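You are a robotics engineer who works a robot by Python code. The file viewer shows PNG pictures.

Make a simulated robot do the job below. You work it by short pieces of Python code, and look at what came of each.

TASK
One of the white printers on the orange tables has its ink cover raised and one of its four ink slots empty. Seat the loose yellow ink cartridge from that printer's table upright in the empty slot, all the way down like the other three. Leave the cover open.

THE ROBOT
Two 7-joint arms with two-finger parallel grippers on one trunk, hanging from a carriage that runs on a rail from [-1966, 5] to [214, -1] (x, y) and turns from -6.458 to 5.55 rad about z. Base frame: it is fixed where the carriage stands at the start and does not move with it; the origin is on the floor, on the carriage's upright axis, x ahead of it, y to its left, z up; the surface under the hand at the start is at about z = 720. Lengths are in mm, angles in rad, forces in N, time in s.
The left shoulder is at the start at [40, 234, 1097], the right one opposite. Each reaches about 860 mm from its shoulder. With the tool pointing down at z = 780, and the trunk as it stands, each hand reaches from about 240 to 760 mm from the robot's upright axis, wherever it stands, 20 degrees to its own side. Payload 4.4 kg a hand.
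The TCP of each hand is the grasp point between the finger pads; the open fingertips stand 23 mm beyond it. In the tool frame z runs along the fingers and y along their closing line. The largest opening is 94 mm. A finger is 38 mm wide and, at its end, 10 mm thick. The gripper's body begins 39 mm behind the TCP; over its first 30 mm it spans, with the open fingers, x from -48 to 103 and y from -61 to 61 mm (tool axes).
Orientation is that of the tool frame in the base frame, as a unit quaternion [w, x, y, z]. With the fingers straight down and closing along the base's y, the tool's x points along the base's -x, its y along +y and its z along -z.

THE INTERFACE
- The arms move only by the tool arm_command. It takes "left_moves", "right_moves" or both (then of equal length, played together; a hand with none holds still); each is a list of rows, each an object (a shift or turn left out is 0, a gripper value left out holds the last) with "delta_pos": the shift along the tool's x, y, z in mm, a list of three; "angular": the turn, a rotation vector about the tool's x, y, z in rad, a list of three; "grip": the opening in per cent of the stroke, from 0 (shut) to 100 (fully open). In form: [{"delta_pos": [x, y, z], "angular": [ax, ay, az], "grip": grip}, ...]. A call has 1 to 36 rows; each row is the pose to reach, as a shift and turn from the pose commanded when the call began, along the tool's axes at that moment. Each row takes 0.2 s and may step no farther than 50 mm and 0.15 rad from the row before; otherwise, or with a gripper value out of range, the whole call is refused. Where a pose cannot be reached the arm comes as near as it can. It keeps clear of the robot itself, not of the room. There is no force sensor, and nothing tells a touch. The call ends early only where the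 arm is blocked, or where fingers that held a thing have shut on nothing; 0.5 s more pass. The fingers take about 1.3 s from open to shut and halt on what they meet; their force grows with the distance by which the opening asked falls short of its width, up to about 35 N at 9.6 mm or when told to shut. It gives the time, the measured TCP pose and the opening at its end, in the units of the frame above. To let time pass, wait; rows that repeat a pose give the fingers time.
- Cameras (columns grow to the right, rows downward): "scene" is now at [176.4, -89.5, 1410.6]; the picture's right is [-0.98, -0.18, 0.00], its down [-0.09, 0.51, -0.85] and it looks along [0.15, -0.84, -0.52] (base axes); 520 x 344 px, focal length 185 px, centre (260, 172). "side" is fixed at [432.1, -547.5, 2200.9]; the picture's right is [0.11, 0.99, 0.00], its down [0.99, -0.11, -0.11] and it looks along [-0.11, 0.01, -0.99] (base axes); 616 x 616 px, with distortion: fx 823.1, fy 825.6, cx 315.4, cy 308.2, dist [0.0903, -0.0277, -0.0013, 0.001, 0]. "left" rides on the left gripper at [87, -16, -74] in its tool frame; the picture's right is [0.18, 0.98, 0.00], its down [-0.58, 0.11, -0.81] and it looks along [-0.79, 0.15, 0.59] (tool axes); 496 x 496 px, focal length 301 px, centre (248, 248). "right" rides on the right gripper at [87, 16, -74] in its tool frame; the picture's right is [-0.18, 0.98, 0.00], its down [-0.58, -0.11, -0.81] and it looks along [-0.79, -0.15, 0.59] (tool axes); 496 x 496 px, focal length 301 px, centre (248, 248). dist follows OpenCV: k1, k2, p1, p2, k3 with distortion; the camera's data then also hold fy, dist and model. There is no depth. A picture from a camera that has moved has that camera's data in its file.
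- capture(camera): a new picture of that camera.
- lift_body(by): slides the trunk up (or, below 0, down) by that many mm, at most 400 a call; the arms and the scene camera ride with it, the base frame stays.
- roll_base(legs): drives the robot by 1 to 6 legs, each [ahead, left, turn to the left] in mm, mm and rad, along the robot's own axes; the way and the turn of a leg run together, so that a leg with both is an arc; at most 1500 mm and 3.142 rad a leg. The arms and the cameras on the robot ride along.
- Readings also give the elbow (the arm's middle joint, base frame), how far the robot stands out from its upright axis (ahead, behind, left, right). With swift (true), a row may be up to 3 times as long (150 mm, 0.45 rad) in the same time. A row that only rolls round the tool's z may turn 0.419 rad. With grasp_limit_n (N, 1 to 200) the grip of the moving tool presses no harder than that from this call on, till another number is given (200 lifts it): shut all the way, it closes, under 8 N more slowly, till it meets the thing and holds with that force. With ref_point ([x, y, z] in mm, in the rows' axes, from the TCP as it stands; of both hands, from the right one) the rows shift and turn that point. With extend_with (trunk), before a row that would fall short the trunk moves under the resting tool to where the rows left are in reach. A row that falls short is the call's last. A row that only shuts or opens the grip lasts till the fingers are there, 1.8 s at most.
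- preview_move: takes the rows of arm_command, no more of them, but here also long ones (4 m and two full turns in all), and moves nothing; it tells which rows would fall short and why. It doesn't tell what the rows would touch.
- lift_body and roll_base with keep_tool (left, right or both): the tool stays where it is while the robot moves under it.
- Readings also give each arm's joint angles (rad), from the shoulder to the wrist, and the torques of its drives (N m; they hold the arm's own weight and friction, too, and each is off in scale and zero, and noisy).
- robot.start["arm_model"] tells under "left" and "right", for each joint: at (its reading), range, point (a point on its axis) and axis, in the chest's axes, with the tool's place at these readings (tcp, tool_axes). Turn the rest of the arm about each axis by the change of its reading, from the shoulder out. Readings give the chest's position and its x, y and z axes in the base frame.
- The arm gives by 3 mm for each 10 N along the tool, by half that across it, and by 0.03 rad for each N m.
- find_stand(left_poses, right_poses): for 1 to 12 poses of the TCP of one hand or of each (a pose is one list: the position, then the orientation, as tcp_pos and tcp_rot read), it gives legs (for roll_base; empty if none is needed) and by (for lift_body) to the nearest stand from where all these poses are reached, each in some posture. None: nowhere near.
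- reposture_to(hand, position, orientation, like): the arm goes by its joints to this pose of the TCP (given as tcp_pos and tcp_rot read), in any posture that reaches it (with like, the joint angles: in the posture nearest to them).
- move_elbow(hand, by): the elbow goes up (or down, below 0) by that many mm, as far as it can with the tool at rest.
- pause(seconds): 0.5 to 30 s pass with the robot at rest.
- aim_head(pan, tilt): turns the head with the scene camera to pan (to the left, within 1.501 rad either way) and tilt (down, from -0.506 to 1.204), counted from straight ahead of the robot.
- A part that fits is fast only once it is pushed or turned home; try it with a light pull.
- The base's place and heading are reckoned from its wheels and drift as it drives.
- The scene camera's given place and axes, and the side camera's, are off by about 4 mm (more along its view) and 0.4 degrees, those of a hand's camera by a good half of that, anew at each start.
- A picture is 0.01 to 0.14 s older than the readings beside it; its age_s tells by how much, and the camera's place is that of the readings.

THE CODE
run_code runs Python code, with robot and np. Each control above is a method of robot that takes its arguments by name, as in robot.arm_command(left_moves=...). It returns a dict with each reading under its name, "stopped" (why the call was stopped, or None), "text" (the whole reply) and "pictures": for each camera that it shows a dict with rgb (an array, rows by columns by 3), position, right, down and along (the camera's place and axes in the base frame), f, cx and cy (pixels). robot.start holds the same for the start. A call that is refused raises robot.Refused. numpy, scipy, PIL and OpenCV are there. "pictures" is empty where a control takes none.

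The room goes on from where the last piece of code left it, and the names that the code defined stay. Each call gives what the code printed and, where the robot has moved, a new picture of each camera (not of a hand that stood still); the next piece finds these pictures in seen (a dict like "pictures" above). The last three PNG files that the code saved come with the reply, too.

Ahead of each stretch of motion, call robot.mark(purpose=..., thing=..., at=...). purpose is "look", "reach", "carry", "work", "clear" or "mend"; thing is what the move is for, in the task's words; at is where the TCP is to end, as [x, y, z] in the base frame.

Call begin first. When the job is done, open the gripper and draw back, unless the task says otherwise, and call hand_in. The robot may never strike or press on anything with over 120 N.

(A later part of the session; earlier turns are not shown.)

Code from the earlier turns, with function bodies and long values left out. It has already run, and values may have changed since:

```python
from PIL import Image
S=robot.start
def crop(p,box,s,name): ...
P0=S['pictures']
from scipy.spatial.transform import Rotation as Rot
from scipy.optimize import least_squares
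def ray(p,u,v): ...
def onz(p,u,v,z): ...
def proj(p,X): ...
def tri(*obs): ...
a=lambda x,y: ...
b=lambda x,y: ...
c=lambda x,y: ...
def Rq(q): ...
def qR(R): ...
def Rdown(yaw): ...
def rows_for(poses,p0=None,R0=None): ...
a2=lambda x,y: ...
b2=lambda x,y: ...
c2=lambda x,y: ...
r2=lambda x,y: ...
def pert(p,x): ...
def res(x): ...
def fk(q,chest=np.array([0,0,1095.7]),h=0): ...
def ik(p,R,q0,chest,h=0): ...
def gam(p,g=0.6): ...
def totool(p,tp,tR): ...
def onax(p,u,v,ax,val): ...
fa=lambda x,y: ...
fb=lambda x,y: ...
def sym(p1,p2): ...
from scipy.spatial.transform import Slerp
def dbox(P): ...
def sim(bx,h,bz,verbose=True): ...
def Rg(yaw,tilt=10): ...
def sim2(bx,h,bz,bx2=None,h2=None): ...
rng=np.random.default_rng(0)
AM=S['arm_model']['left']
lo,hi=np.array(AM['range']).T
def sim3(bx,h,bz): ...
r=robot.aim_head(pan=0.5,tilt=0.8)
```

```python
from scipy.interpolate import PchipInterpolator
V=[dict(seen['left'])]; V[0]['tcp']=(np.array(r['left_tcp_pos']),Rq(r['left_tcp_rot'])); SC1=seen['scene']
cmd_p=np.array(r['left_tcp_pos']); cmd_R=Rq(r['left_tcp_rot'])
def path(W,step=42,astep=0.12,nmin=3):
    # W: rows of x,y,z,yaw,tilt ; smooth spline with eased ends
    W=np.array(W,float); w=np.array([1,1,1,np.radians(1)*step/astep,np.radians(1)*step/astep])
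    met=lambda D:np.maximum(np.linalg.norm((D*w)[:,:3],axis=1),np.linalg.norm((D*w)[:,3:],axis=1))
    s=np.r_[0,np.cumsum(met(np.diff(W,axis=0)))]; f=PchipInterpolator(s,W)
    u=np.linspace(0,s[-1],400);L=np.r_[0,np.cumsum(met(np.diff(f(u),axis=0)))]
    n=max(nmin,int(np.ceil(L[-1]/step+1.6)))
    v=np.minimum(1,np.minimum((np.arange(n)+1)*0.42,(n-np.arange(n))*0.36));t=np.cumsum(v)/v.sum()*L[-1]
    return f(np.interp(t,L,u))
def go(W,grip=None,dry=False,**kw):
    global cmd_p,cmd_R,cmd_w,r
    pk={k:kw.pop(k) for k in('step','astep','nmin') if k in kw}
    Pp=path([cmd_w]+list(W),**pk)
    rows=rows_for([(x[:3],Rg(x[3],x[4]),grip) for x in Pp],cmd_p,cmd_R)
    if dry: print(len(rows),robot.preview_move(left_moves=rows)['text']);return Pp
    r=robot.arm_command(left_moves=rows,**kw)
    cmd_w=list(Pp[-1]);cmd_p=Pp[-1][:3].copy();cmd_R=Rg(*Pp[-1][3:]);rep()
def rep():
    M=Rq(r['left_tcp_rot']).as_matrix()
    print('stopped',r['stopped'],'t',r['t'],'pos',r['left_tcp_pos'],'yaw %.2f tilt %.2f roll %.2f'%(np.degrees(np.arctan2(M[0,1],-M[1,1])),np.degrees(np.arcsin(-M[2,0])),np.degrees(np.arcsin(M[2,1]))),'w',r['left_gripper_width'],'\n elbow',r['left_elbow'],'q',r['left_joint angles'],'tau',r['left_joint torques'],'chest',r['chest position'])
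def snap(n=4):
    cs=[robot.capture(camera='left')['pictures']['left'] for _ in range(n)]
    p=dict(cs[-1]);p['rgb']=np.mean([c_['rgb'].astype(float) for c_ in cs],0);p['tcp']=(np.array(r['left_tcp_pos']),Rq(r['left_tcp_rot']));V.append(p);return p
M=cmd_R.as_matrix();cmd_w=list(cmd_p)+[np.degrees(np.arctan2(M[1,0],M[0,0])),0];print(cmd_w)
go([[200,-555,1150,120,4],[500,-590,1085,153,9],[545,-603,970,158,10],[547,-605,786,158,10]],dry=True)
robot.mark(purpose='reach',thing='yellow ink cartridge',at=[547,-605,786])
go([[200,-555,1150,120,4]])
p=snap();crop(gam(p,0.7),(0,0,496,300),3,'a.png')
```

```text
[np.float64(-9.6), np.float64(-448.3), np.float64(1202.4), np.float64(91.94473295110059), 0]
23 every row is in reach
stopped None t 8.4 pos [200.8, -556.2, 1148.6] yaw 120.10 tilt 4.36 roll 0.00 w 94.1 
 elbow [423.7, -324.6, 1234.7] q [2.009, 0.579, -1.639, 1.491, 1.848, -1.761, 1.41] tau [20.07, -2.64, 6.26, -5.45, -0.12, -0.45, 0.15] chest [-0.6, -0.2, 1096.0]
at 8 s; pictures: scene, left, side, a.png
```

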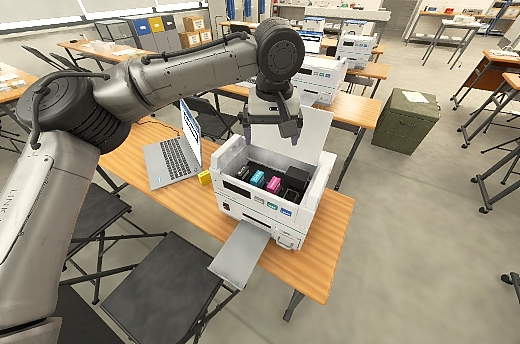

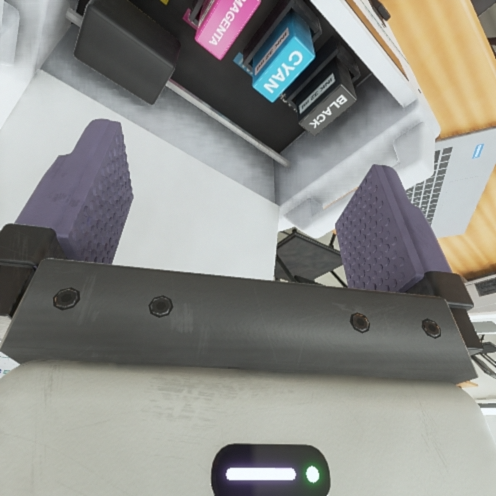

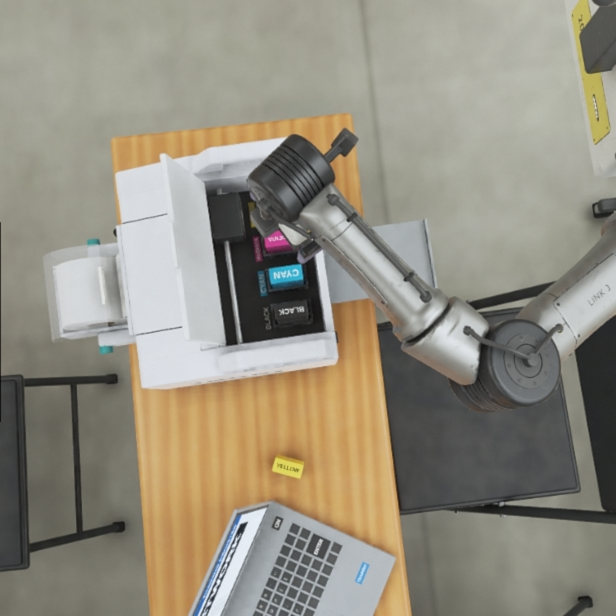

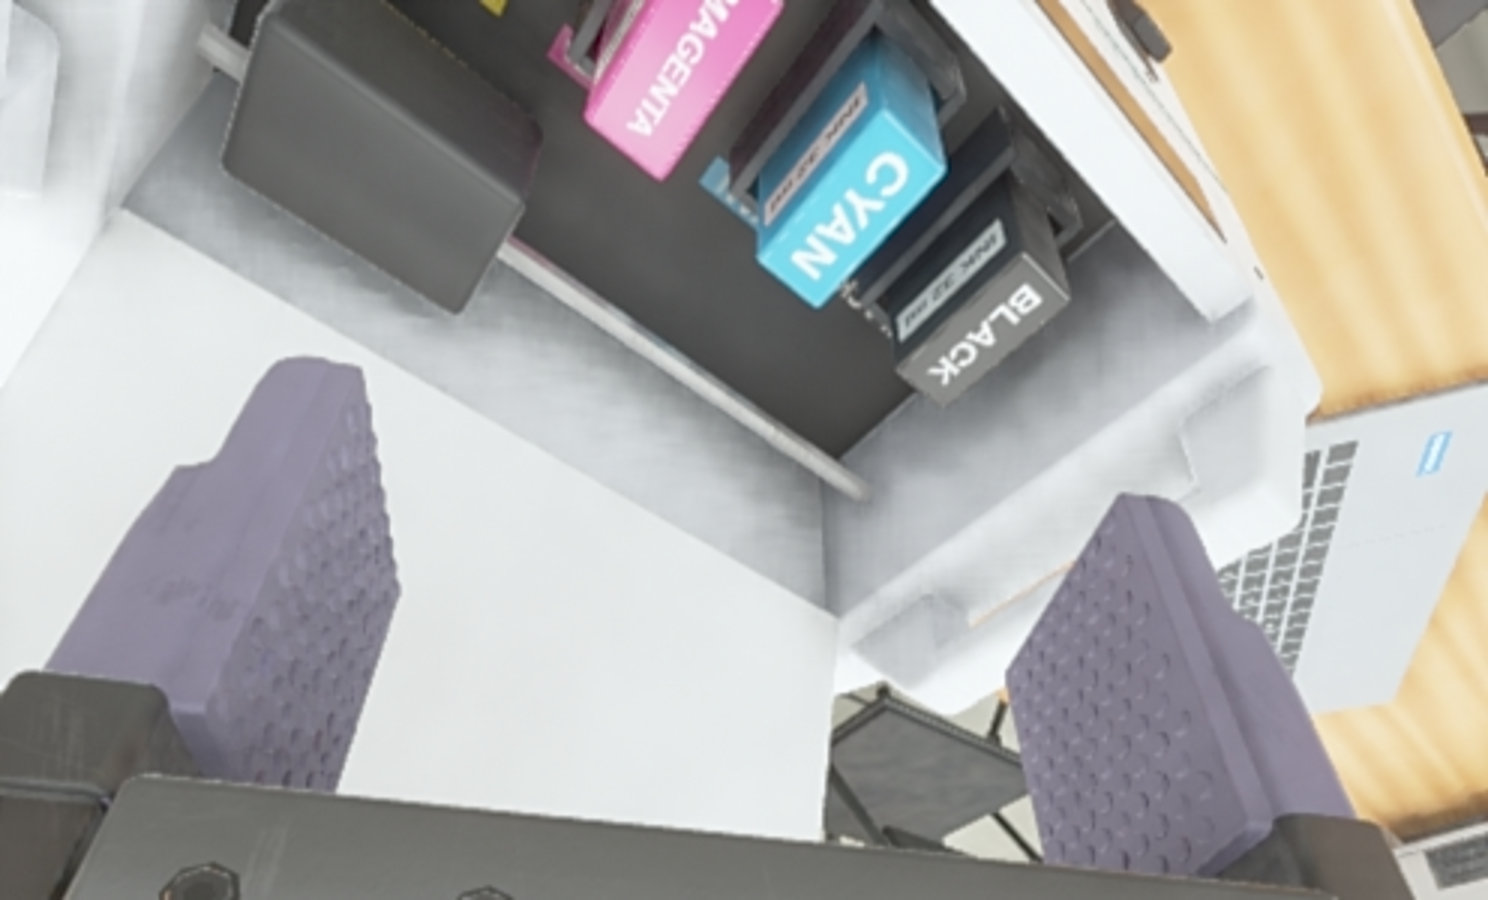

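```python
v1=V[1]
cy1=[(757,258),(885,112),(947,167),(820,308)];bk1=[(897,370),(1022,248),(1071,297),(942,408)];mg1=[(584,120),(662,181)]
for L in(cy1,bk1,mg1):
    Q=np.array([onz(v1,x/3,y/3,966) for x,y in L]);print(Q,Q.mean(0),np.linalg.norm(Q-np.roll(Q,1,0),axis=1))
print('lapblue',onz(v1,1435/3,453/3,734.5),'was 740.5,-499.7')
print('hinge',onz(v1,838/3,622/3,992),onz(v1,122/3,208/3,992))
print('fw',onz(v1,1210/3,323/3,985),onz(v1,925/3,0,985))
print(tri((V[0],458,180),(v1,985/3,333/3)),tri((V[0],420,176),(v1,850/3,215/3)))
for v in V: 
    t=totool(v,*v['tcp']);print(t['position'],t['right'],t['down'],t['along'])
crop(gam(V[0],0.8),(270,70,496,240),6,'a.png')
```

```text
[[ 233.11 -592.94  966.  ]
 [ 232.73 -544.93  966.  ]
 [ 254.23 -542.93  966.  ]
 [ 256.95 -591.94  966.  ]] [ 244.25 -568.19  966.  ] [23.86 48.01 21.59 49.09]
[[ 289.7  -590.79  966.  ]
 [ 286.49 -542.58  966.  ]
 [ 309.26 -541.65  966.  ]
 [ 311.42 -590.47  966.  ]] [ 299.21 -566.37  966.  ] [21.72 48.32 22.79 48.87]
[[ 177.74 -595.13  966.  ]
 [ 200.87 -593.97  966.  ]] [ 189.31 -594.55  966.  ] [23.16 23.16]
lapblue [ 740.53 -497.94  734.5 ] was 740.5,-499.7
hinge [ 340.71 -667.68  992.  ] [  99.49 -673.62  992.  ]
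fw [ 331.53 -516.52  985.  ] [ 216.34 -521.02  985.  ]
(array([ 296.02, -560.84,  974.25]), [2.0, 2.0]) (array([ 239.44, -562.23,  979.11]), [1.3, 1.3])
[ 87.59 -15.84 -75.05] [ 0.18  0.98 -0.  ] [-0.58  0.11 -0.81] [-0.79  0.15  0.59]
[ 87.01 -16.97 -73.73] [ 0.18  0.98 -0.  ] [-0.58  0.11 -0.81] [-0.79  0.15  0.59]
at 8 s; pictures: a.png
```

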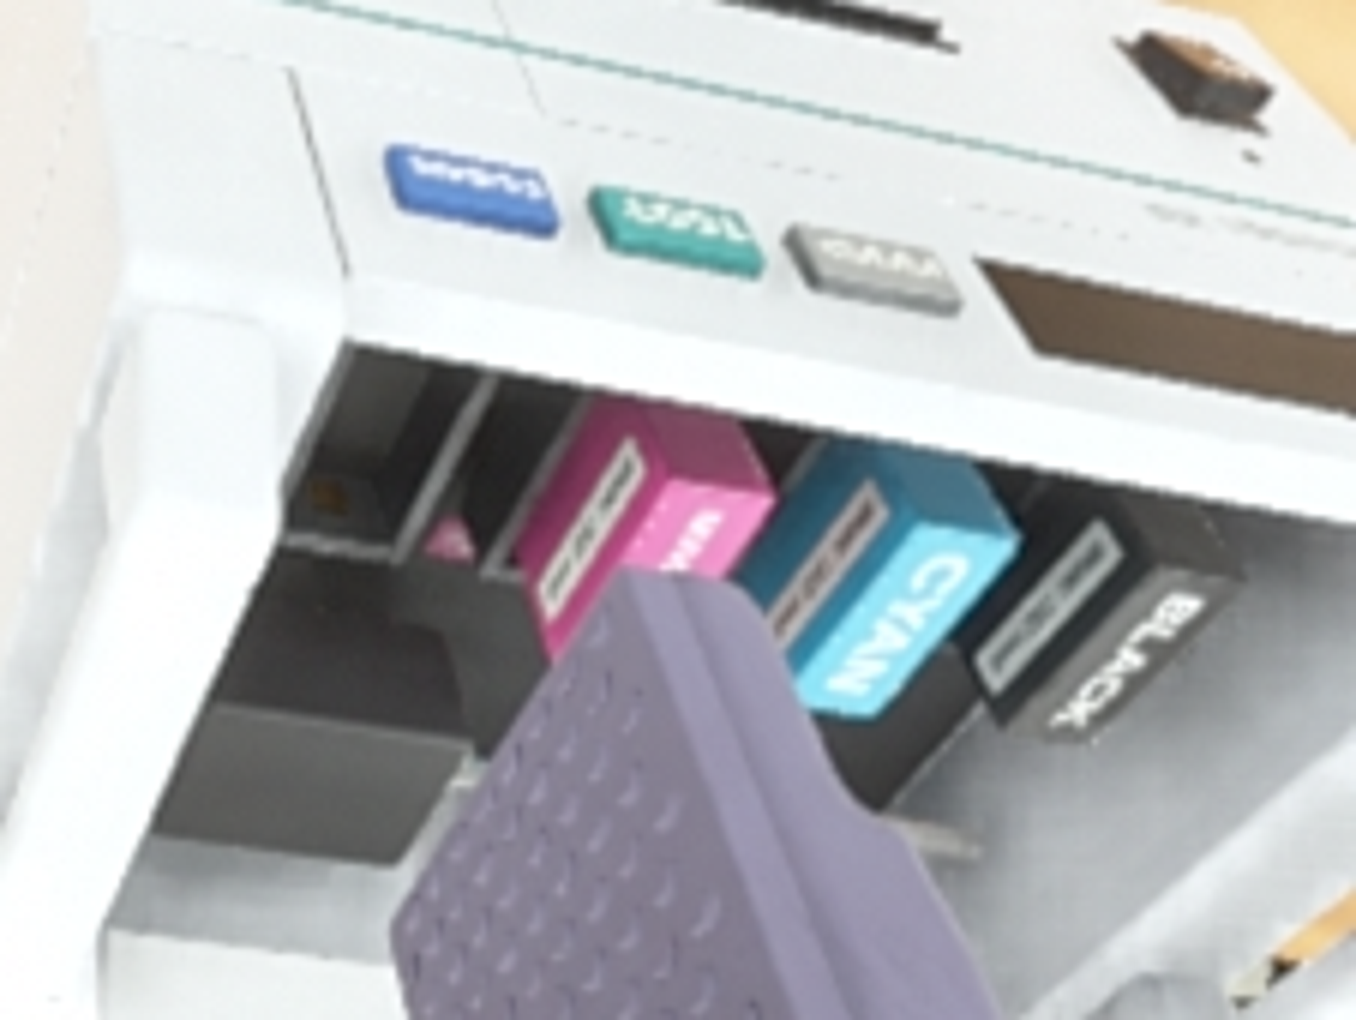

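```python
robot.mark(purpose='reach',thing='yellow ink cartridge',at=[547,-604,855])
go([[400,-575,1125,143,8],[520,-593,1065,155,10],[547,-603,960,158,10],[547,-604,855,158,10]],grip=80)
p=snap();crop(p,(150,0,400,200),5,'a.png')
```

```text
stopped None t 12.3 pos [548.4, -606.2, 857.1] yaw 158.01 tilt 10.17 roll -0.01 w 74.9 
 elbow [521.6, -278.7, 1085.4] q [1.567, 0.909, -1.834, 1.056, 1.527, -1.29, 1.328] tau [19.16, 0.23, 5.83, -4.99, -0.23, -0.47, 0.08] chest [0.3, -0.4, 1096.1]
at 12 s; pictures: scene, left, side, a.png
```

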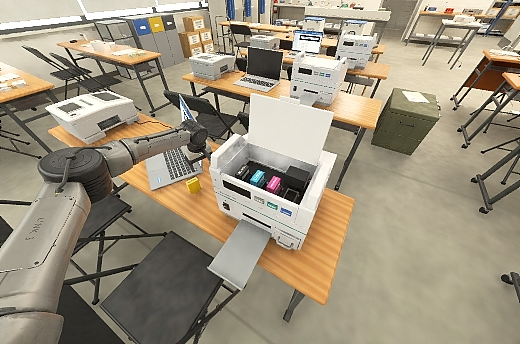

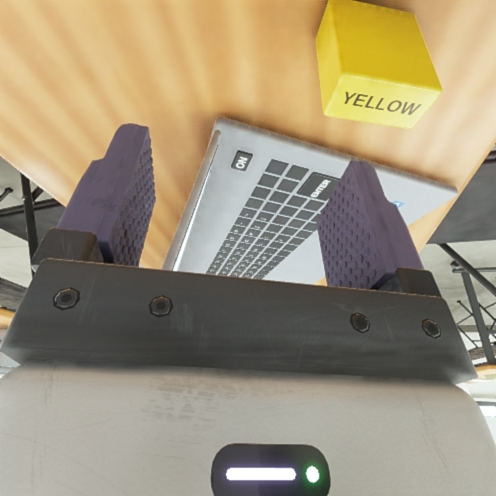

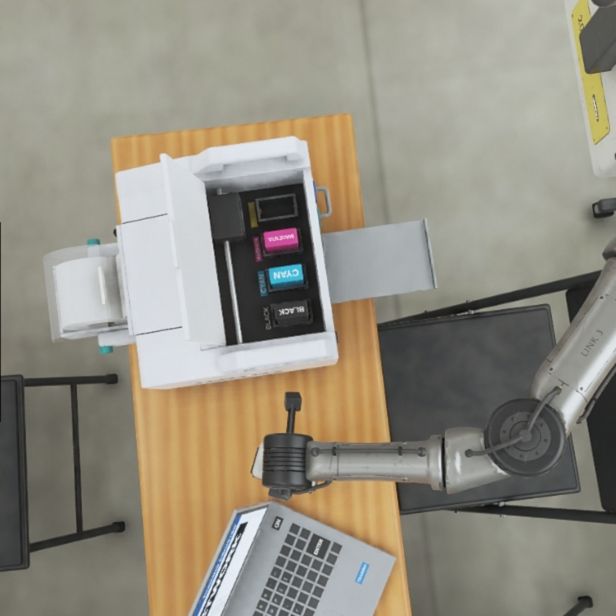

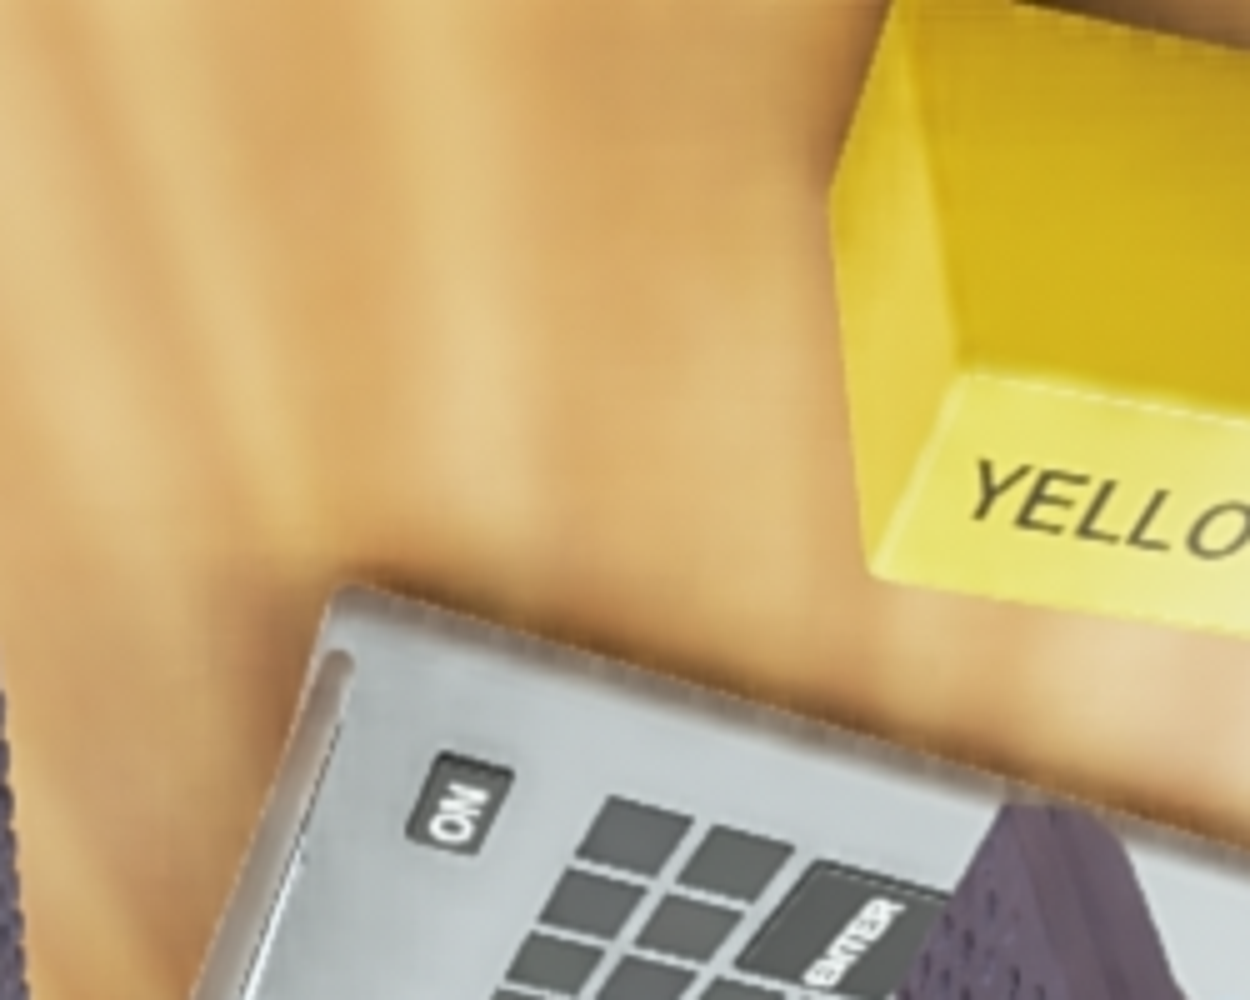

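```python
v2=V[-1]
crop(v2,(296,0,466,150),7,'a.png')
s2=robot.capture(camera='scene')['pictures']['scene']
im=Image.new('RGB',(1260,630))
for i,s_ in enumerate([SC1,s2]): im.paste(Image.fromarray(s_['rgb']).crop((150,135,240,225)).resize((630,630),Image.BICUBIC),(630*i,0))
im.save('b.png')
print('ON',onz(v2,150+461/5,803/5,735),'was 642,-635.5', 'front corner',onz(v2,458,188,732),'was 721,-439')
Q=np.array([onz(v2,x,y,786) for x,y in[(342,73),(443,90),(412,129),(323,115)]]);print(Q,Q.mean(0),np.linalg.norm(Q-np.roll(Q,1,0),axis=1))
```

```text
ON [ 637.67 -634.87  735.  ] was 642,-635.5 front corner [ 709.89 -444.1   732.  ] was 721,-439
[[ 538.12 -565.76  786.  ]
 [ 554.51 -520.54  786.  ]
 [ 575.68 -528.14  786.  ]
 [ 558.86 -573.48  786.  ]] [ 556.8  -546.98  786.  ] [22.13 48.09 22.49 48.36]
at 12 s; pictures: a.png, b.png
```

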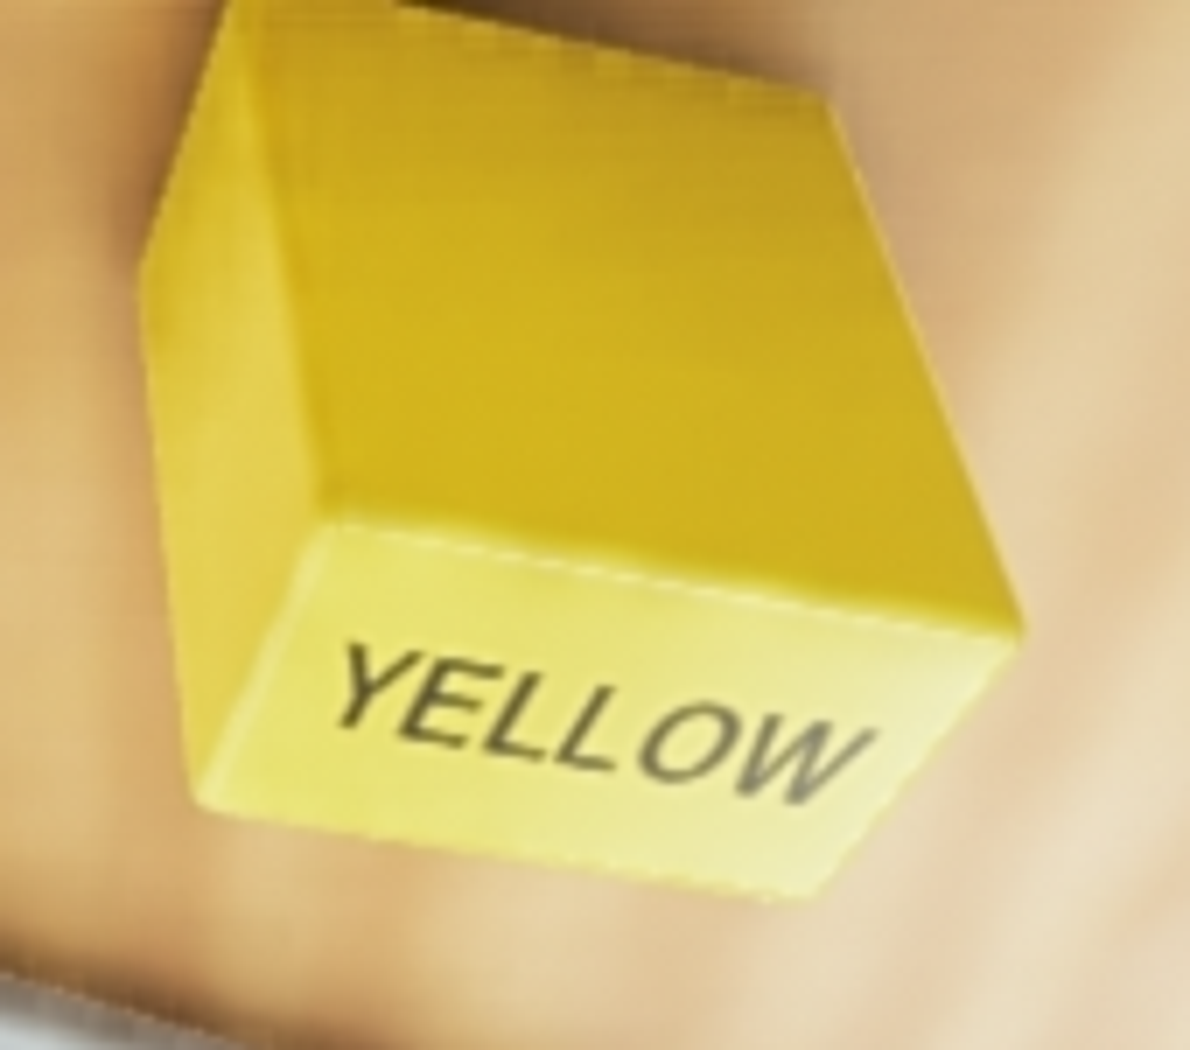

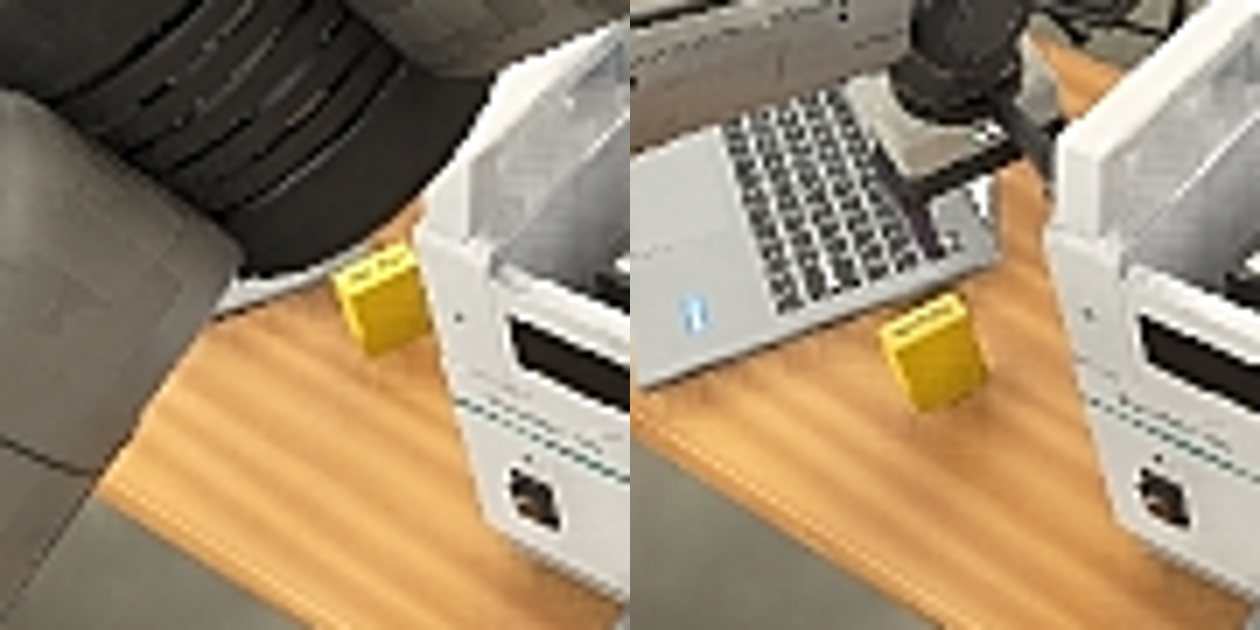

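```python
crop(gam(v1,0.7),(0,105,200,375),5,'a.png')
crop(gam(v1,0.7),(296,140,496,410),5,'b.png')
def boxpts(x,y,yaw,zt,zb,L=48,W=22):
    R=Rdown(yaw).as_matrix()
    return {(i,j,k):np.array([x,y,zt if k else zb])+R[:,0]*i*W/2+R[:,1]*j*L/2 for i in(-1,1) for j in(-1,1) for k in(0,1)}
ob2={(1,-1,1):(326,512),(1,1,1):(1029,634),(-1,1,1):(810,903),(-1,-1,1):(192,806),(-1,-1,0):(137,275),(1,1,0):(826,92)}
def fit(v):
    f=lambda x:np.concatenate([proj(v,boxpts(*x[:5],48,x[5])[k])[0]-[296+u/7,w/7] for k,(u,w) in ob2.items()])
    s=least_squares(f,[557,-547,160,786,720,22]);print(s.x,s.fun)
fit(v2)
t=totool(v2,*v2['tcp']);print(t['position'])
```

```text
[ 556.64 -546.88  159.61  786.31  722.17   22.14] [ 0.14 -0.23  0.13  0.13  0.37  0.02  0.16 -0.1  -0.36  0.29 -0.58 -0.03]
[ 88.69 -17.42 -73.51]
at 12 s; pictures: a.png, b.png
```

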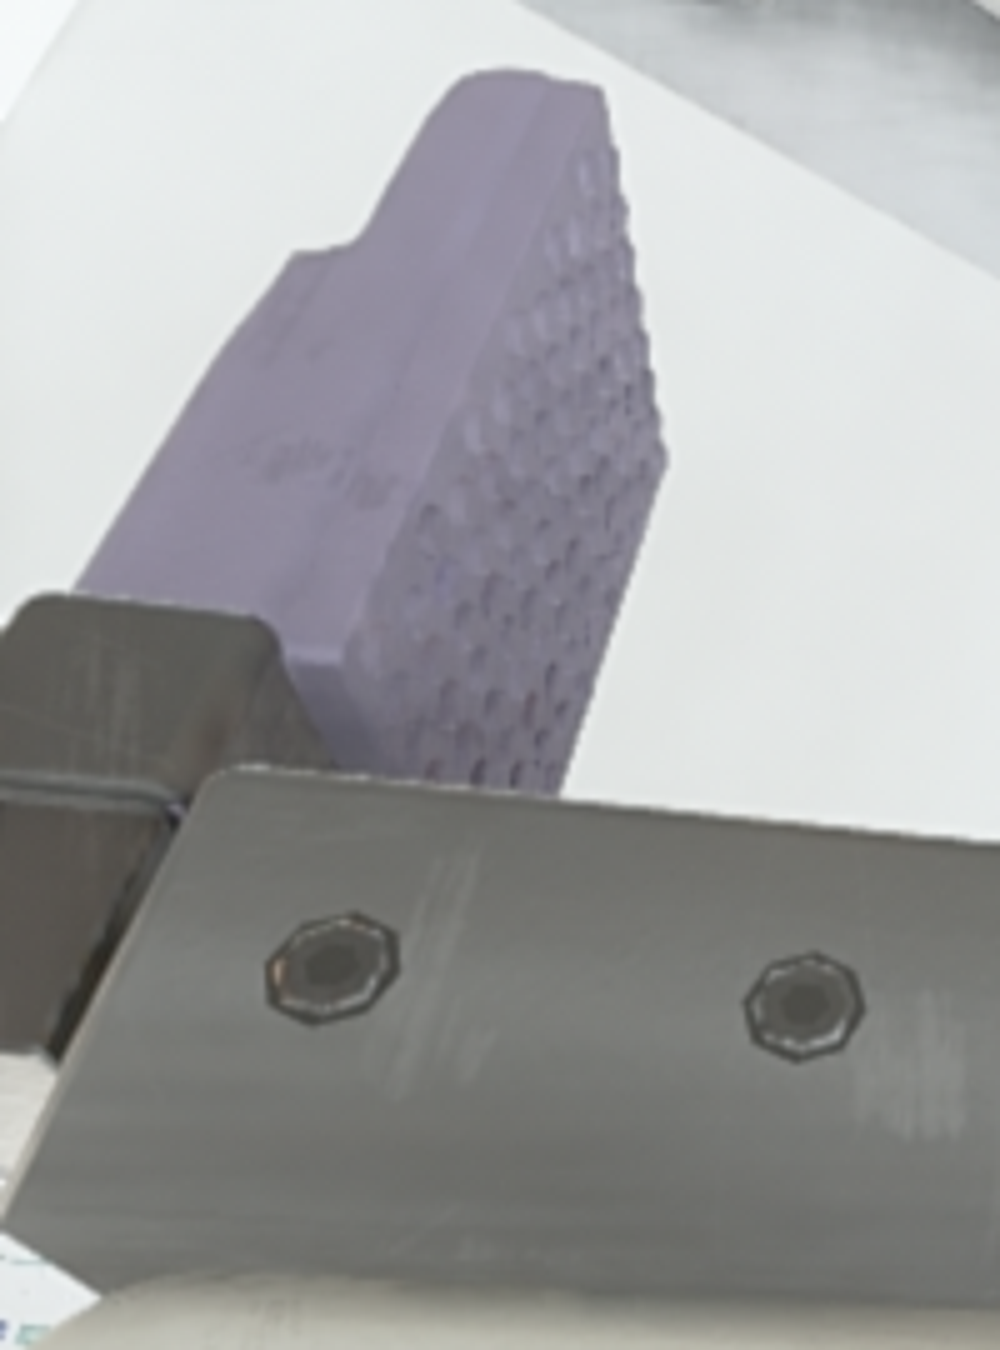

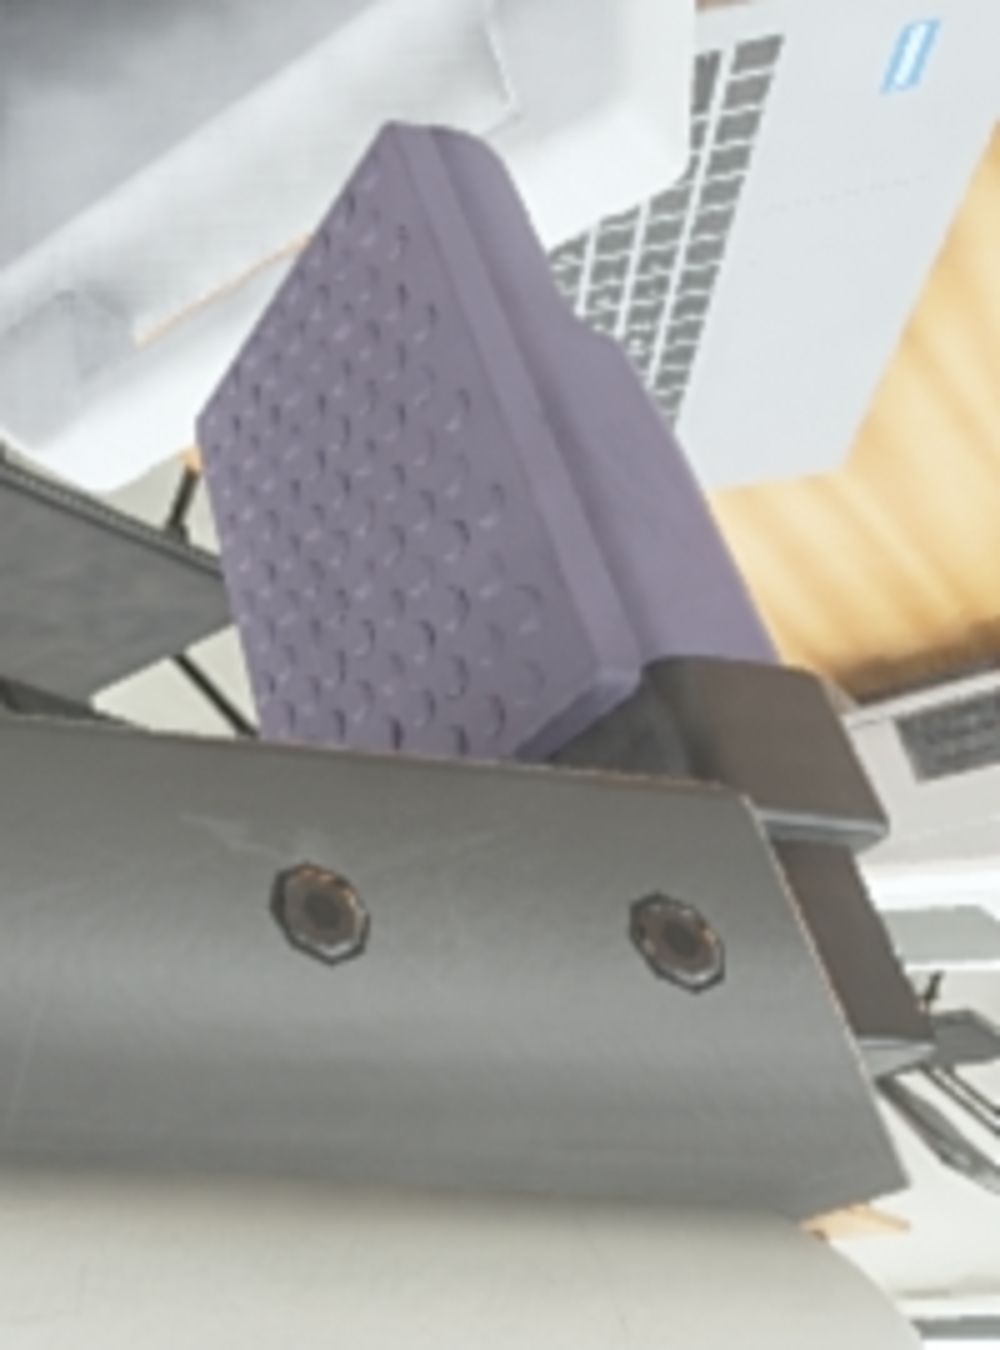

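```python
Ts=[totool(v,*v['tcp']) for v in V]+[totool(P0['left'],np.array(S['left_tcp_pos']),Rq(S['left_tcp_rot']))]
lt={k:np.mean([t[k] for t in Ts],0) for k in('position','right','down','along','f','cx','cy')};print(lt)
lt['position']=np.array([87.,-16.2,-74.])
la=lambda x,y:np.array([x/5,105+y/5]);lb=lambda x,y:np.array([296+x/5,140+y/5])
pairs=[(la(603,87),lb(390,119)),(la(668,462),lb(195,420)),(la(343,660),lb(599,674)),(la(333,968),lb(677,943)),(la(804,1006),lb(320,913))]
def f(x):
    c_=pert(lt,x[:6]);w=x[6]
    X=[np.array([w,47,23]),np.array([-w,47,23]),np.array([x[7],47,x[8]]),np.array([x[9],x[10],x[11]]),np.array([x[9],x[12],x[11]])]
    o=list(x[:3]/2.3)+list(x[3:6]/.23)
    for Xi,(m,p_) in zip(X,pairs): o+=list((proj(c_,Xi*[1,-1,1])[0]-m)/.6)+list((proj(c_,Xi)[0]-p_)/.6)
    return np.array(o)
s=least_squares(f,[0]*6+[18,19,-28,28,39,-48,22]);print(s.x,s.fun)
def f2(x):
    c_=pert(lt,x[:6])
    X=[np.array([x[6],47,x[13]]),np.array([x[14],47,x[13]]),np.array([x[7],47,x[8]]),np.array([x[9],x[10],x[11]]),np.array([x[9],x[12],x[11]])]
    o=list(x[:3]/2.3)+list(x[3:6]/.23)
    for Xi,(m,p_) in zip(X,pairs): o+=list((proj(c_,Xi*[1,-1,1])[0]-m)/.6)+list((proj(c_,Xi)[0]-p_)/.6)
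    return np.array(o)
s2_=least_squares(f2,[0]*6+[18,19,-28,28,39,-48,22,23,-18]);print(s2_.x,s2_.fun)
```

```text
{'position': array([ 87.15, -16.43, -74.12]), 'right': array([ 0.18,  0.98, -0.  ]), 'down': array([-0.58,  0.11, -0.81]), 'along': array([-0.79,  0.15,  0.59]), 'f': np.float64(300.7), 'cx': np.float64(248.0), 'cy': np.float64(248.0)}
[ -4.05   1.82   1.53   0.22  -0.09   0.02  18.13  18.2  -27.14  25.29
  39.03 -46.48  21.44] [-1.76  0.79  0.67  0.96 -0.38  0.11  0.35 -0.39 -0.5   0.22 -0.34  0.3
  0.15 -0.03  0.14 -0.06  0.09  0.1  -0.1   0.22 -0.08 -0.48  0.06  0.3
  0.12 -0.12]
[ -0.     1.8   -0.     0.22  -0.04   0.02  22.29  22.29 -28.62  29.34
  39.05 -47.96  21.45  21.47 -13.91] [-0.    0.78 -0.    0.94 -0.17  0.07  0.25 -0.43 -0.39  0.25 -0.47  0.26
  0.3  -0.03  0.15 -0.06  0.09  0.11 -0.11  0.23 -0.09 -0.49  0.07  0.3
  0.13 -0.12]
at 12 s; pictures: none, as the robot has not moved
```

```python
LT=pert(lt,s.x[:6])
def cam_from(p,R,rgb=None):
    q=dict(LT);q['position']=p+R.apply(LT['position'])
    for k in('right','down','along'): q[k]=R.apply(LT[k])
    q['rgb']=rgb;return q
Rl=Rot.from_matrix(np.c_[lt['right'],lt['down'],lt['along']])
def est(v):
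    Rc=Rot.from_matrix(np.c_[v['right'],v['down'],v['along']])*Rl.inv()
    R=Rot.concatenate([Rc,v['tcp'][1]]).mean()
    return (v['tcp'][0]+np.array(v['position'])-R.apply(lt['position']))/2,R
def cal(v): return cam_from(*est(v),v['rgb'])
print(est(v2)[0]-cmd_p, est(v1)[0]-[200,-555,1150])
fit(cal(v2))
f_=lambda x:np.concatenate([proj(cam_from(cmd_p,cmd_R),boxpts(*x[:5],48,x[5])[k])[0]-[296+u/7,w/7] for k,(u,w) in ob2.items()])
C=least_squares(f_,[557,-547,160,786,720,22]).x;print('in commanded frame',C)
G=[C[0],C[1],C[3]+2.5]
robot.mark(purpose='reach',thing='yellow ink cartridge',at=[float(g) for g in G])
go([[G[0]-1,G[1]-4,832,C[2],10],[G[0],G[1],812,C[2],10],G+[C[2],10]],step=25)
p=snap();crop(p,(120,30,400,300),4,'a.png')
```

```text
[ 0.39 -2.53  1.65] [ 0.49 -1.4  -1.52]
[ 562.65 -546.96  159.68  785.74  721.6    22.2 ] [-0.02 -0.19 -0.05  0.2   0.21  0.06  0.07 -0.12 -0.03  0.22 -0.19 -0.14]
in commanded frame [ 562.02 -544.29  159.69  784.28  720.07   22.17]
stopped None t 14.0 pos [564.0, -545.1, 787.6] yaw 159.62 tilt 10.17 roll -0.15 w 74.9 
 elbow [554.1, -232.6, 1067.0] q [1.492, 1.051, -1.895, 1.255, 1.468, -1.154, 1.447] tau [17.99, 2.01, 6.3, -4.44, -0.24, -0.39, 0.13] chest [0.9, -0.1, 1094.0]
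at 14 s; pictures: scene, left, side, a.png
```

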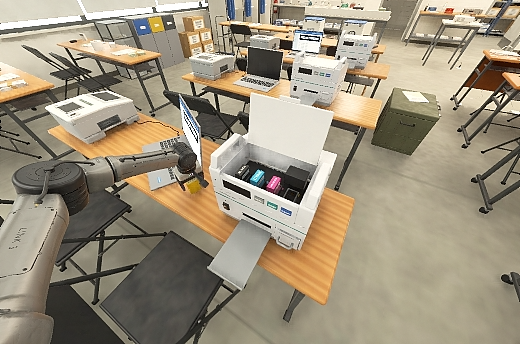

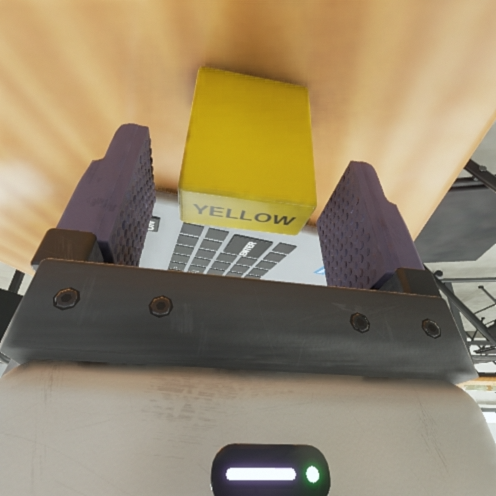

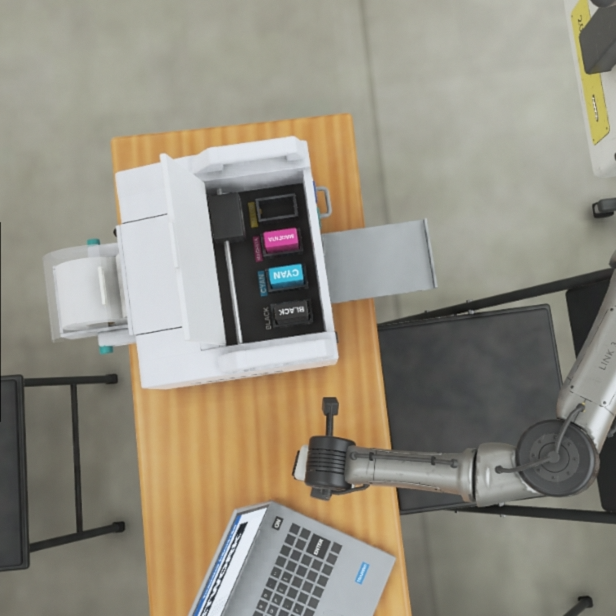

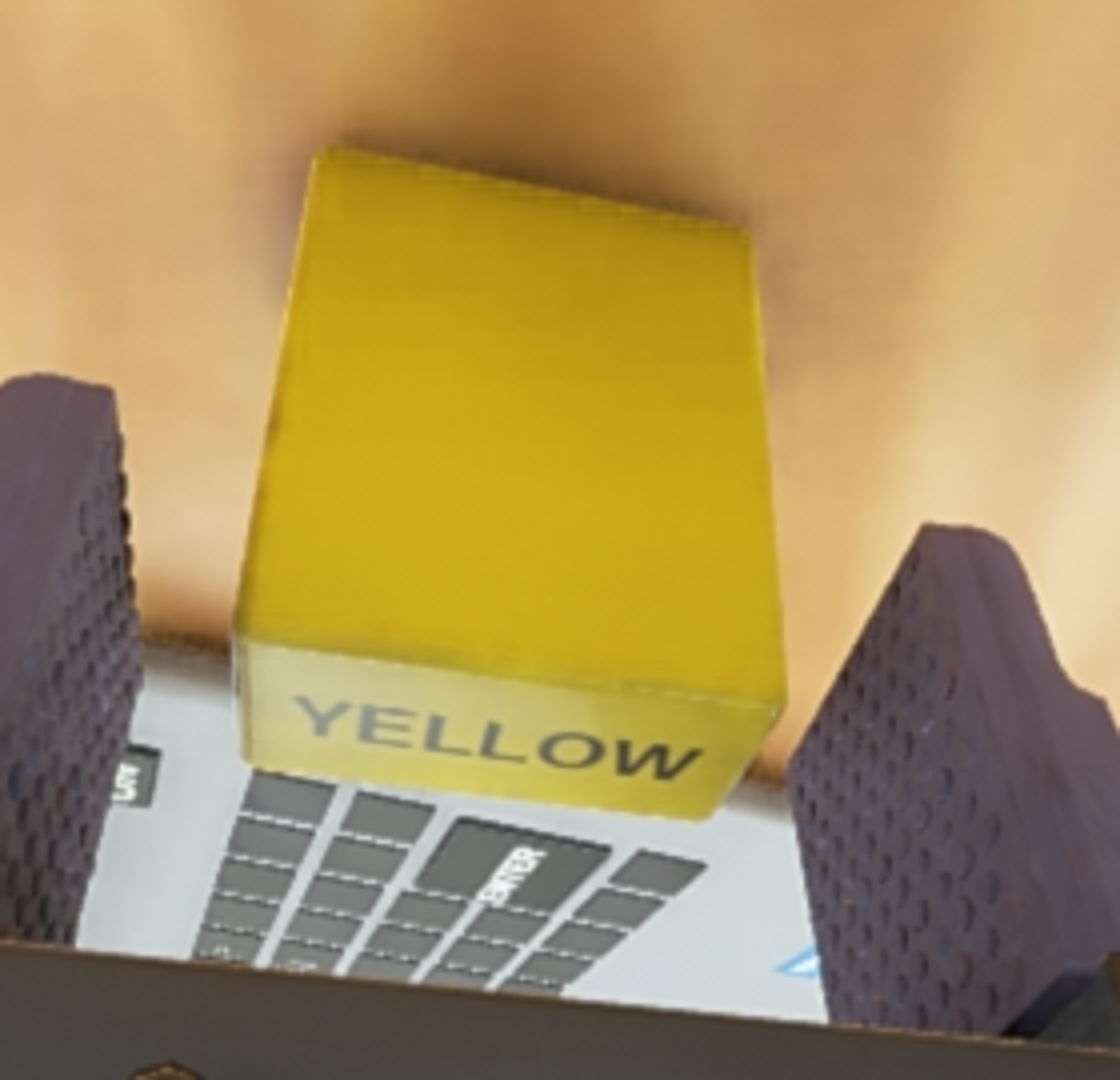

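```python
v3=V[-1]
ob3={(1,-1,1):(231,630),(1,1,1):(790,706),(-1,1,1):(712,822),(-1,-1,1):(243,767),(1,-1,0):(318,143),(1,1,0):(752,227)}
f_=lambda x:np.concatenate([proj(cam_from(cmd_p,cmd_R),boxpts(*x[:5],48,x[5])[k])[0]-[120+u/4,30+w/4] for k,(u,w) in ob3.items()])
s3=least_squares(f_,C);print(s3.x,s3.fun,cmd_w)
off=s3.x[:2]-cmd_p[:2]
if np.linalg.norm(off)<2.5:
    robot.mark(purpose='reach',thing='yellow ink cartridge',at=[float(g) for g in cmd_p])
    r=robot.arm_command(left_moves=[{'grip':0}]);rep()
    p=snap();crop(p,(120,30,400,300),4,'a.png')
```

```text
[ 561.18 -544.58  160.21  783.1   719.32   21.84] [ 0.58  0.28  0.16 -0.2  -0.17  0.02 -0.52 -0.08 -0.25  0.16  0.05 -0.2 ] [np.float64(562.0221787455772), np.float64(-544.2904726306999), np.float64(786.784194542216), np.float64(159.6850569508396), np.float64(10.0)]
stopped None t 15.5 pos [564.0, -545.4, 788.1] yaw 159.62 tilt 10.17 roll -0.15 w 49.2 
 elbow [554.1, -232.6, 1067.0] q [1.492, 1.051, -1.895, 1.255, 1.468, -1.155, 1.447] tau [17.47, 2.51, 5.85, -4.8, -0.09, -0.45, 0.03] chest [1.0, -0.1, 1094.0]
at 16 s; pictures: scene, left, side, a.png
```

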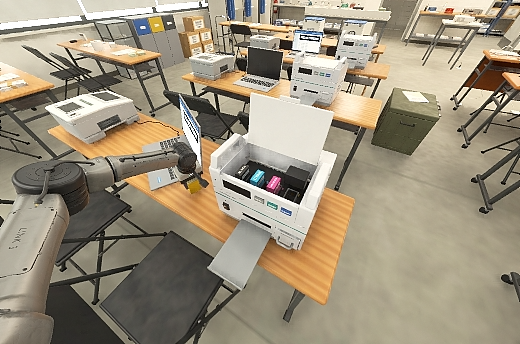

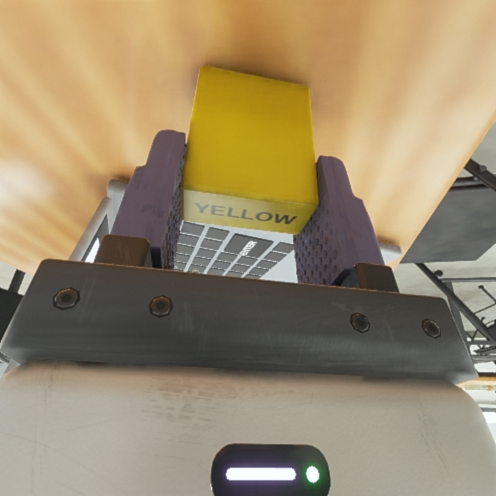

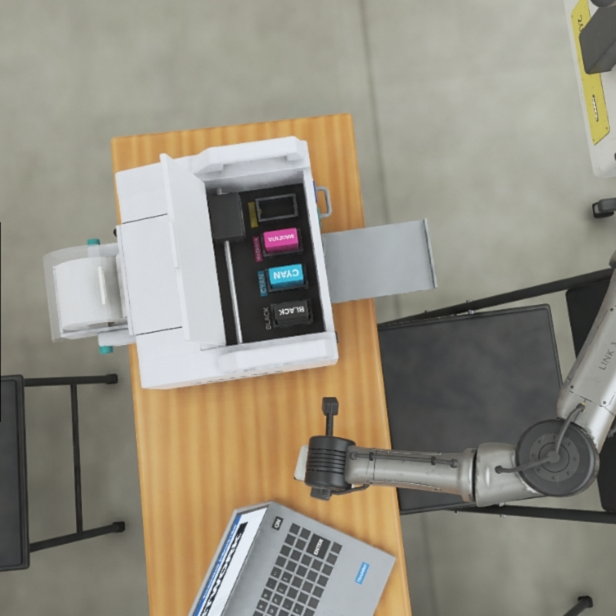

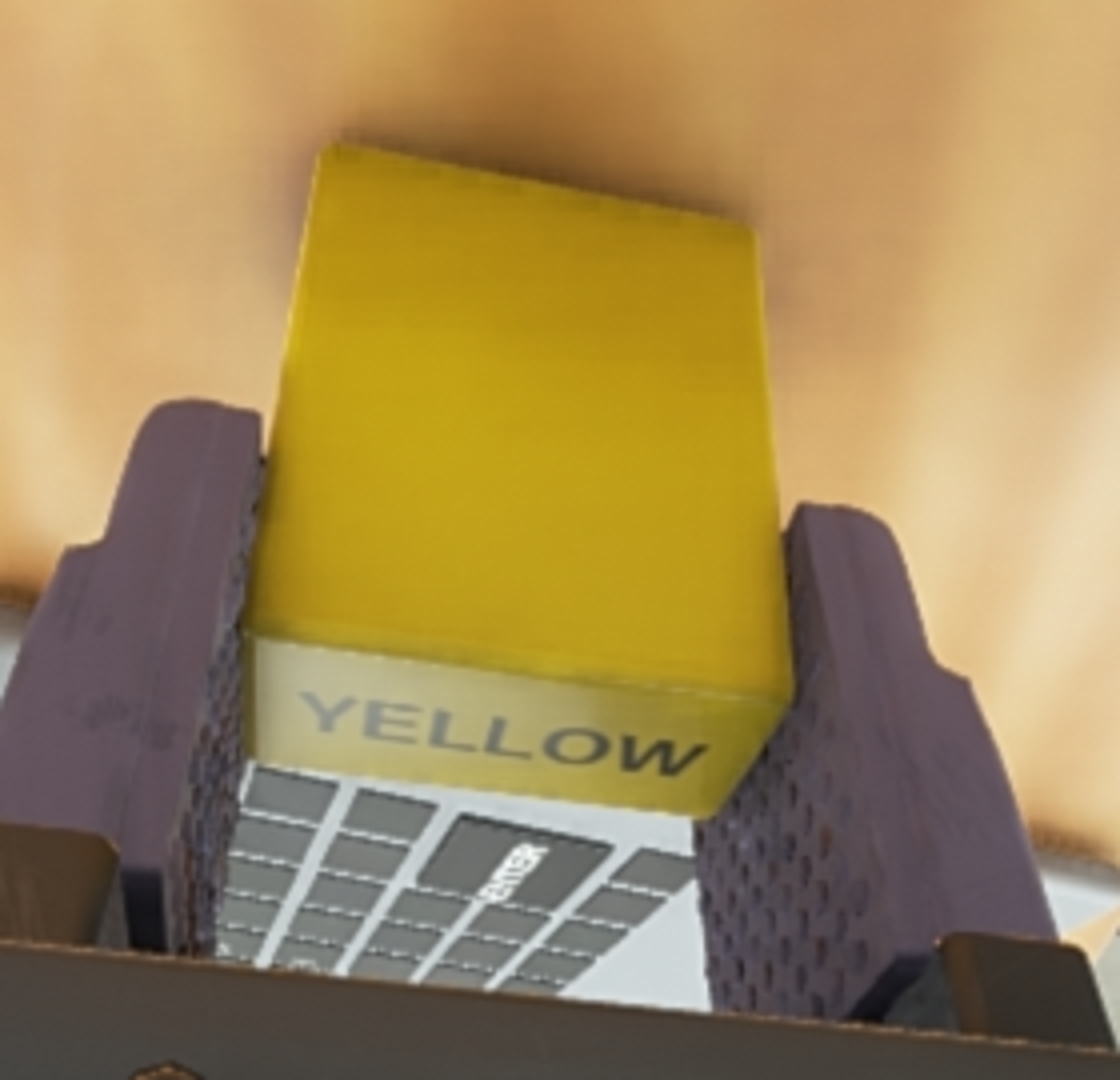

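```python
v4=V[-1]
print('tips',onax(LT,120+260/4,30+411/4,2,23),onax(LT,120+802/4,30+501/4,2,23))
c1=cal(v1);c0=cal(V[0])
z0=lambda x,y:(c0,270+x/6,70+y/6); z1=lambda x,y:(c1,x/3,y/3)
print('cyan corner',tri(z0(1022,540),z1(947,167)),tri(z0(875,720),z1(820,308)),tri(z0(913,520),z1(885,112)))
print('black corner',tri(z0(1246,578),z1(1071,297)),tri(z0(1092,745),z1(942,408)))
print('head',tri(z0(395,868),z1(457,317)),tri(z0(476,738),z1(525,205)))
print('mag rim',tri(z0(481,573),z1(564,57)))
for z in(963,966,969):
  for L in(cy1,bk1,mg1):
    Q=np.array([onz(c1,x/3,y/3,z) for x,y in L]);print(Q.mean(0),np.linalg.norm(Q-np.roll(Q,1,0),axis=1))
Wc=[[560,-544,860,157,10],[530,-546,1040,135,10],[430,-552,1135,100,10],[300,-562,1138,55,10],[165,-570,1100,10,10],[137,-572,1040,2,10]]
Pp=go(Wc,dry=True);print(Pp)
```

```text
tips [ 18.14 -25.3   23.  ] [18.09 25.22 23.  ]
cyan corner (array([ 257.83, -546.07,  964.42]), [0.4, 0.4]) (array([ 259.23, -594.68,  966.63]), [0.2, 0.2]) (array([ 238.47, -550.18,  957.65]), [0.2, 0.2])
black corner (array([ 315.02, -545.84,  960.92]), [0.1, 0.1]) (array([ 316.11, -593.67,  963.41]), [1.0, 1.0])
head (array([ 182.06, -676.2 ,  955.01]), [0.1, 0.1]) (array([ 182.08, -632.68,  952.36]), [0.8, 0.8])
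mag rim (array([ 174.73, -605.59,  925.63]), [0.8, 0.8])
[ 248.22 -572.16  963.  ] [24.01 48.43 21.72 49.49]
[ 303.49 -570.33  963.  ] [21.84 48.7  22.89 49.25]
[ 192.89 -598.76  963.  ] [23.35 23.35]
[ 246.97 -571.15  966.  ] [23.73 47.85 21.46 48.9 ]
[ 301.58 -569.34  966.  ] [21.58 48.12 22.62 48.66]
[ 192.3  -597.43  966.  ] [23.07 23.07]
[ 245.73 -570.13  969.  ] [23.44 47.27 21.2  48.31]
[ 299.68 -568.35  969.  ] [21.32 47.54 22.35 48.08]
[ 191.71 -596.1   969.  ] [22.79 22.79]
28 every row is in reach
[[ 561.87 -544.17  804.19  159.34   10.  ]
 [ 560.87 -544.02  838.99  158.04   10.  ]
 [ 558.8  -544.04  880.39  155.72   10.  ]
 [ 554.75 -544.28  921.64  152.11   10.  ]
 [ 548.82 -544.69  962.66  147.45   10.  ]
 [ 540.77 -545.27 1003.31  141.73   10.  ]
 [ 530.   -546.   1040.    135.     10.  ]
 [ 515.02 -546.91 1068.56  128.22   10.  ]
 [ 496.01 -548.01 1093.21  121.43   10.  ]
 [ 475.13 -549.21 1113.26  114.64   10.  ]
 [ 453.76 -550.49 1127.66  107.86   10.  ]
 [ 433.11 -551.79 1134.72  101.07   10.  ]
 [ 413.61 -553.16 1135.72   94.29   10.  ]
 [ 394.14 -554.65 1136.45   87.5    10.  ]
 [ 374.66 -556.21 1137.03   80.72   10.  ]
 [ 355.12 -557.81 1137.48   73.93   10.  ]
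 [ 335.48 -559.39 1137.79   67.15   10.  ]
 [ 315.72 -560.89 1137.96   60.36   10.  ]
 [ 295.81 -562.28 1137.96   53.58   10.  ]
 [ 275.98 -563.53 1136.84   46.79   10.  ]
 [ 256.22 -564.69 1134.2    40.     10.  ]
 [ 236.36 -565.81 1130.01   33.22   10.  ]
 [ 216.25 -566.93 1124.12   26.43   10.  ]
 [ 195.69 -568.1  1116.2    19.65   10.  ]
 [ 174.36 -569.39 1105.58   12.86   10.  ]
 [ 152.99 -570.83 1081.8     6.47   10.  ]
 [ 142.21 -571.61 1053.97    3.44   10.  ]
 [ 137.   -572.   1040.      2.     10.  ]]
at 16 s; pictures: scene, side
```

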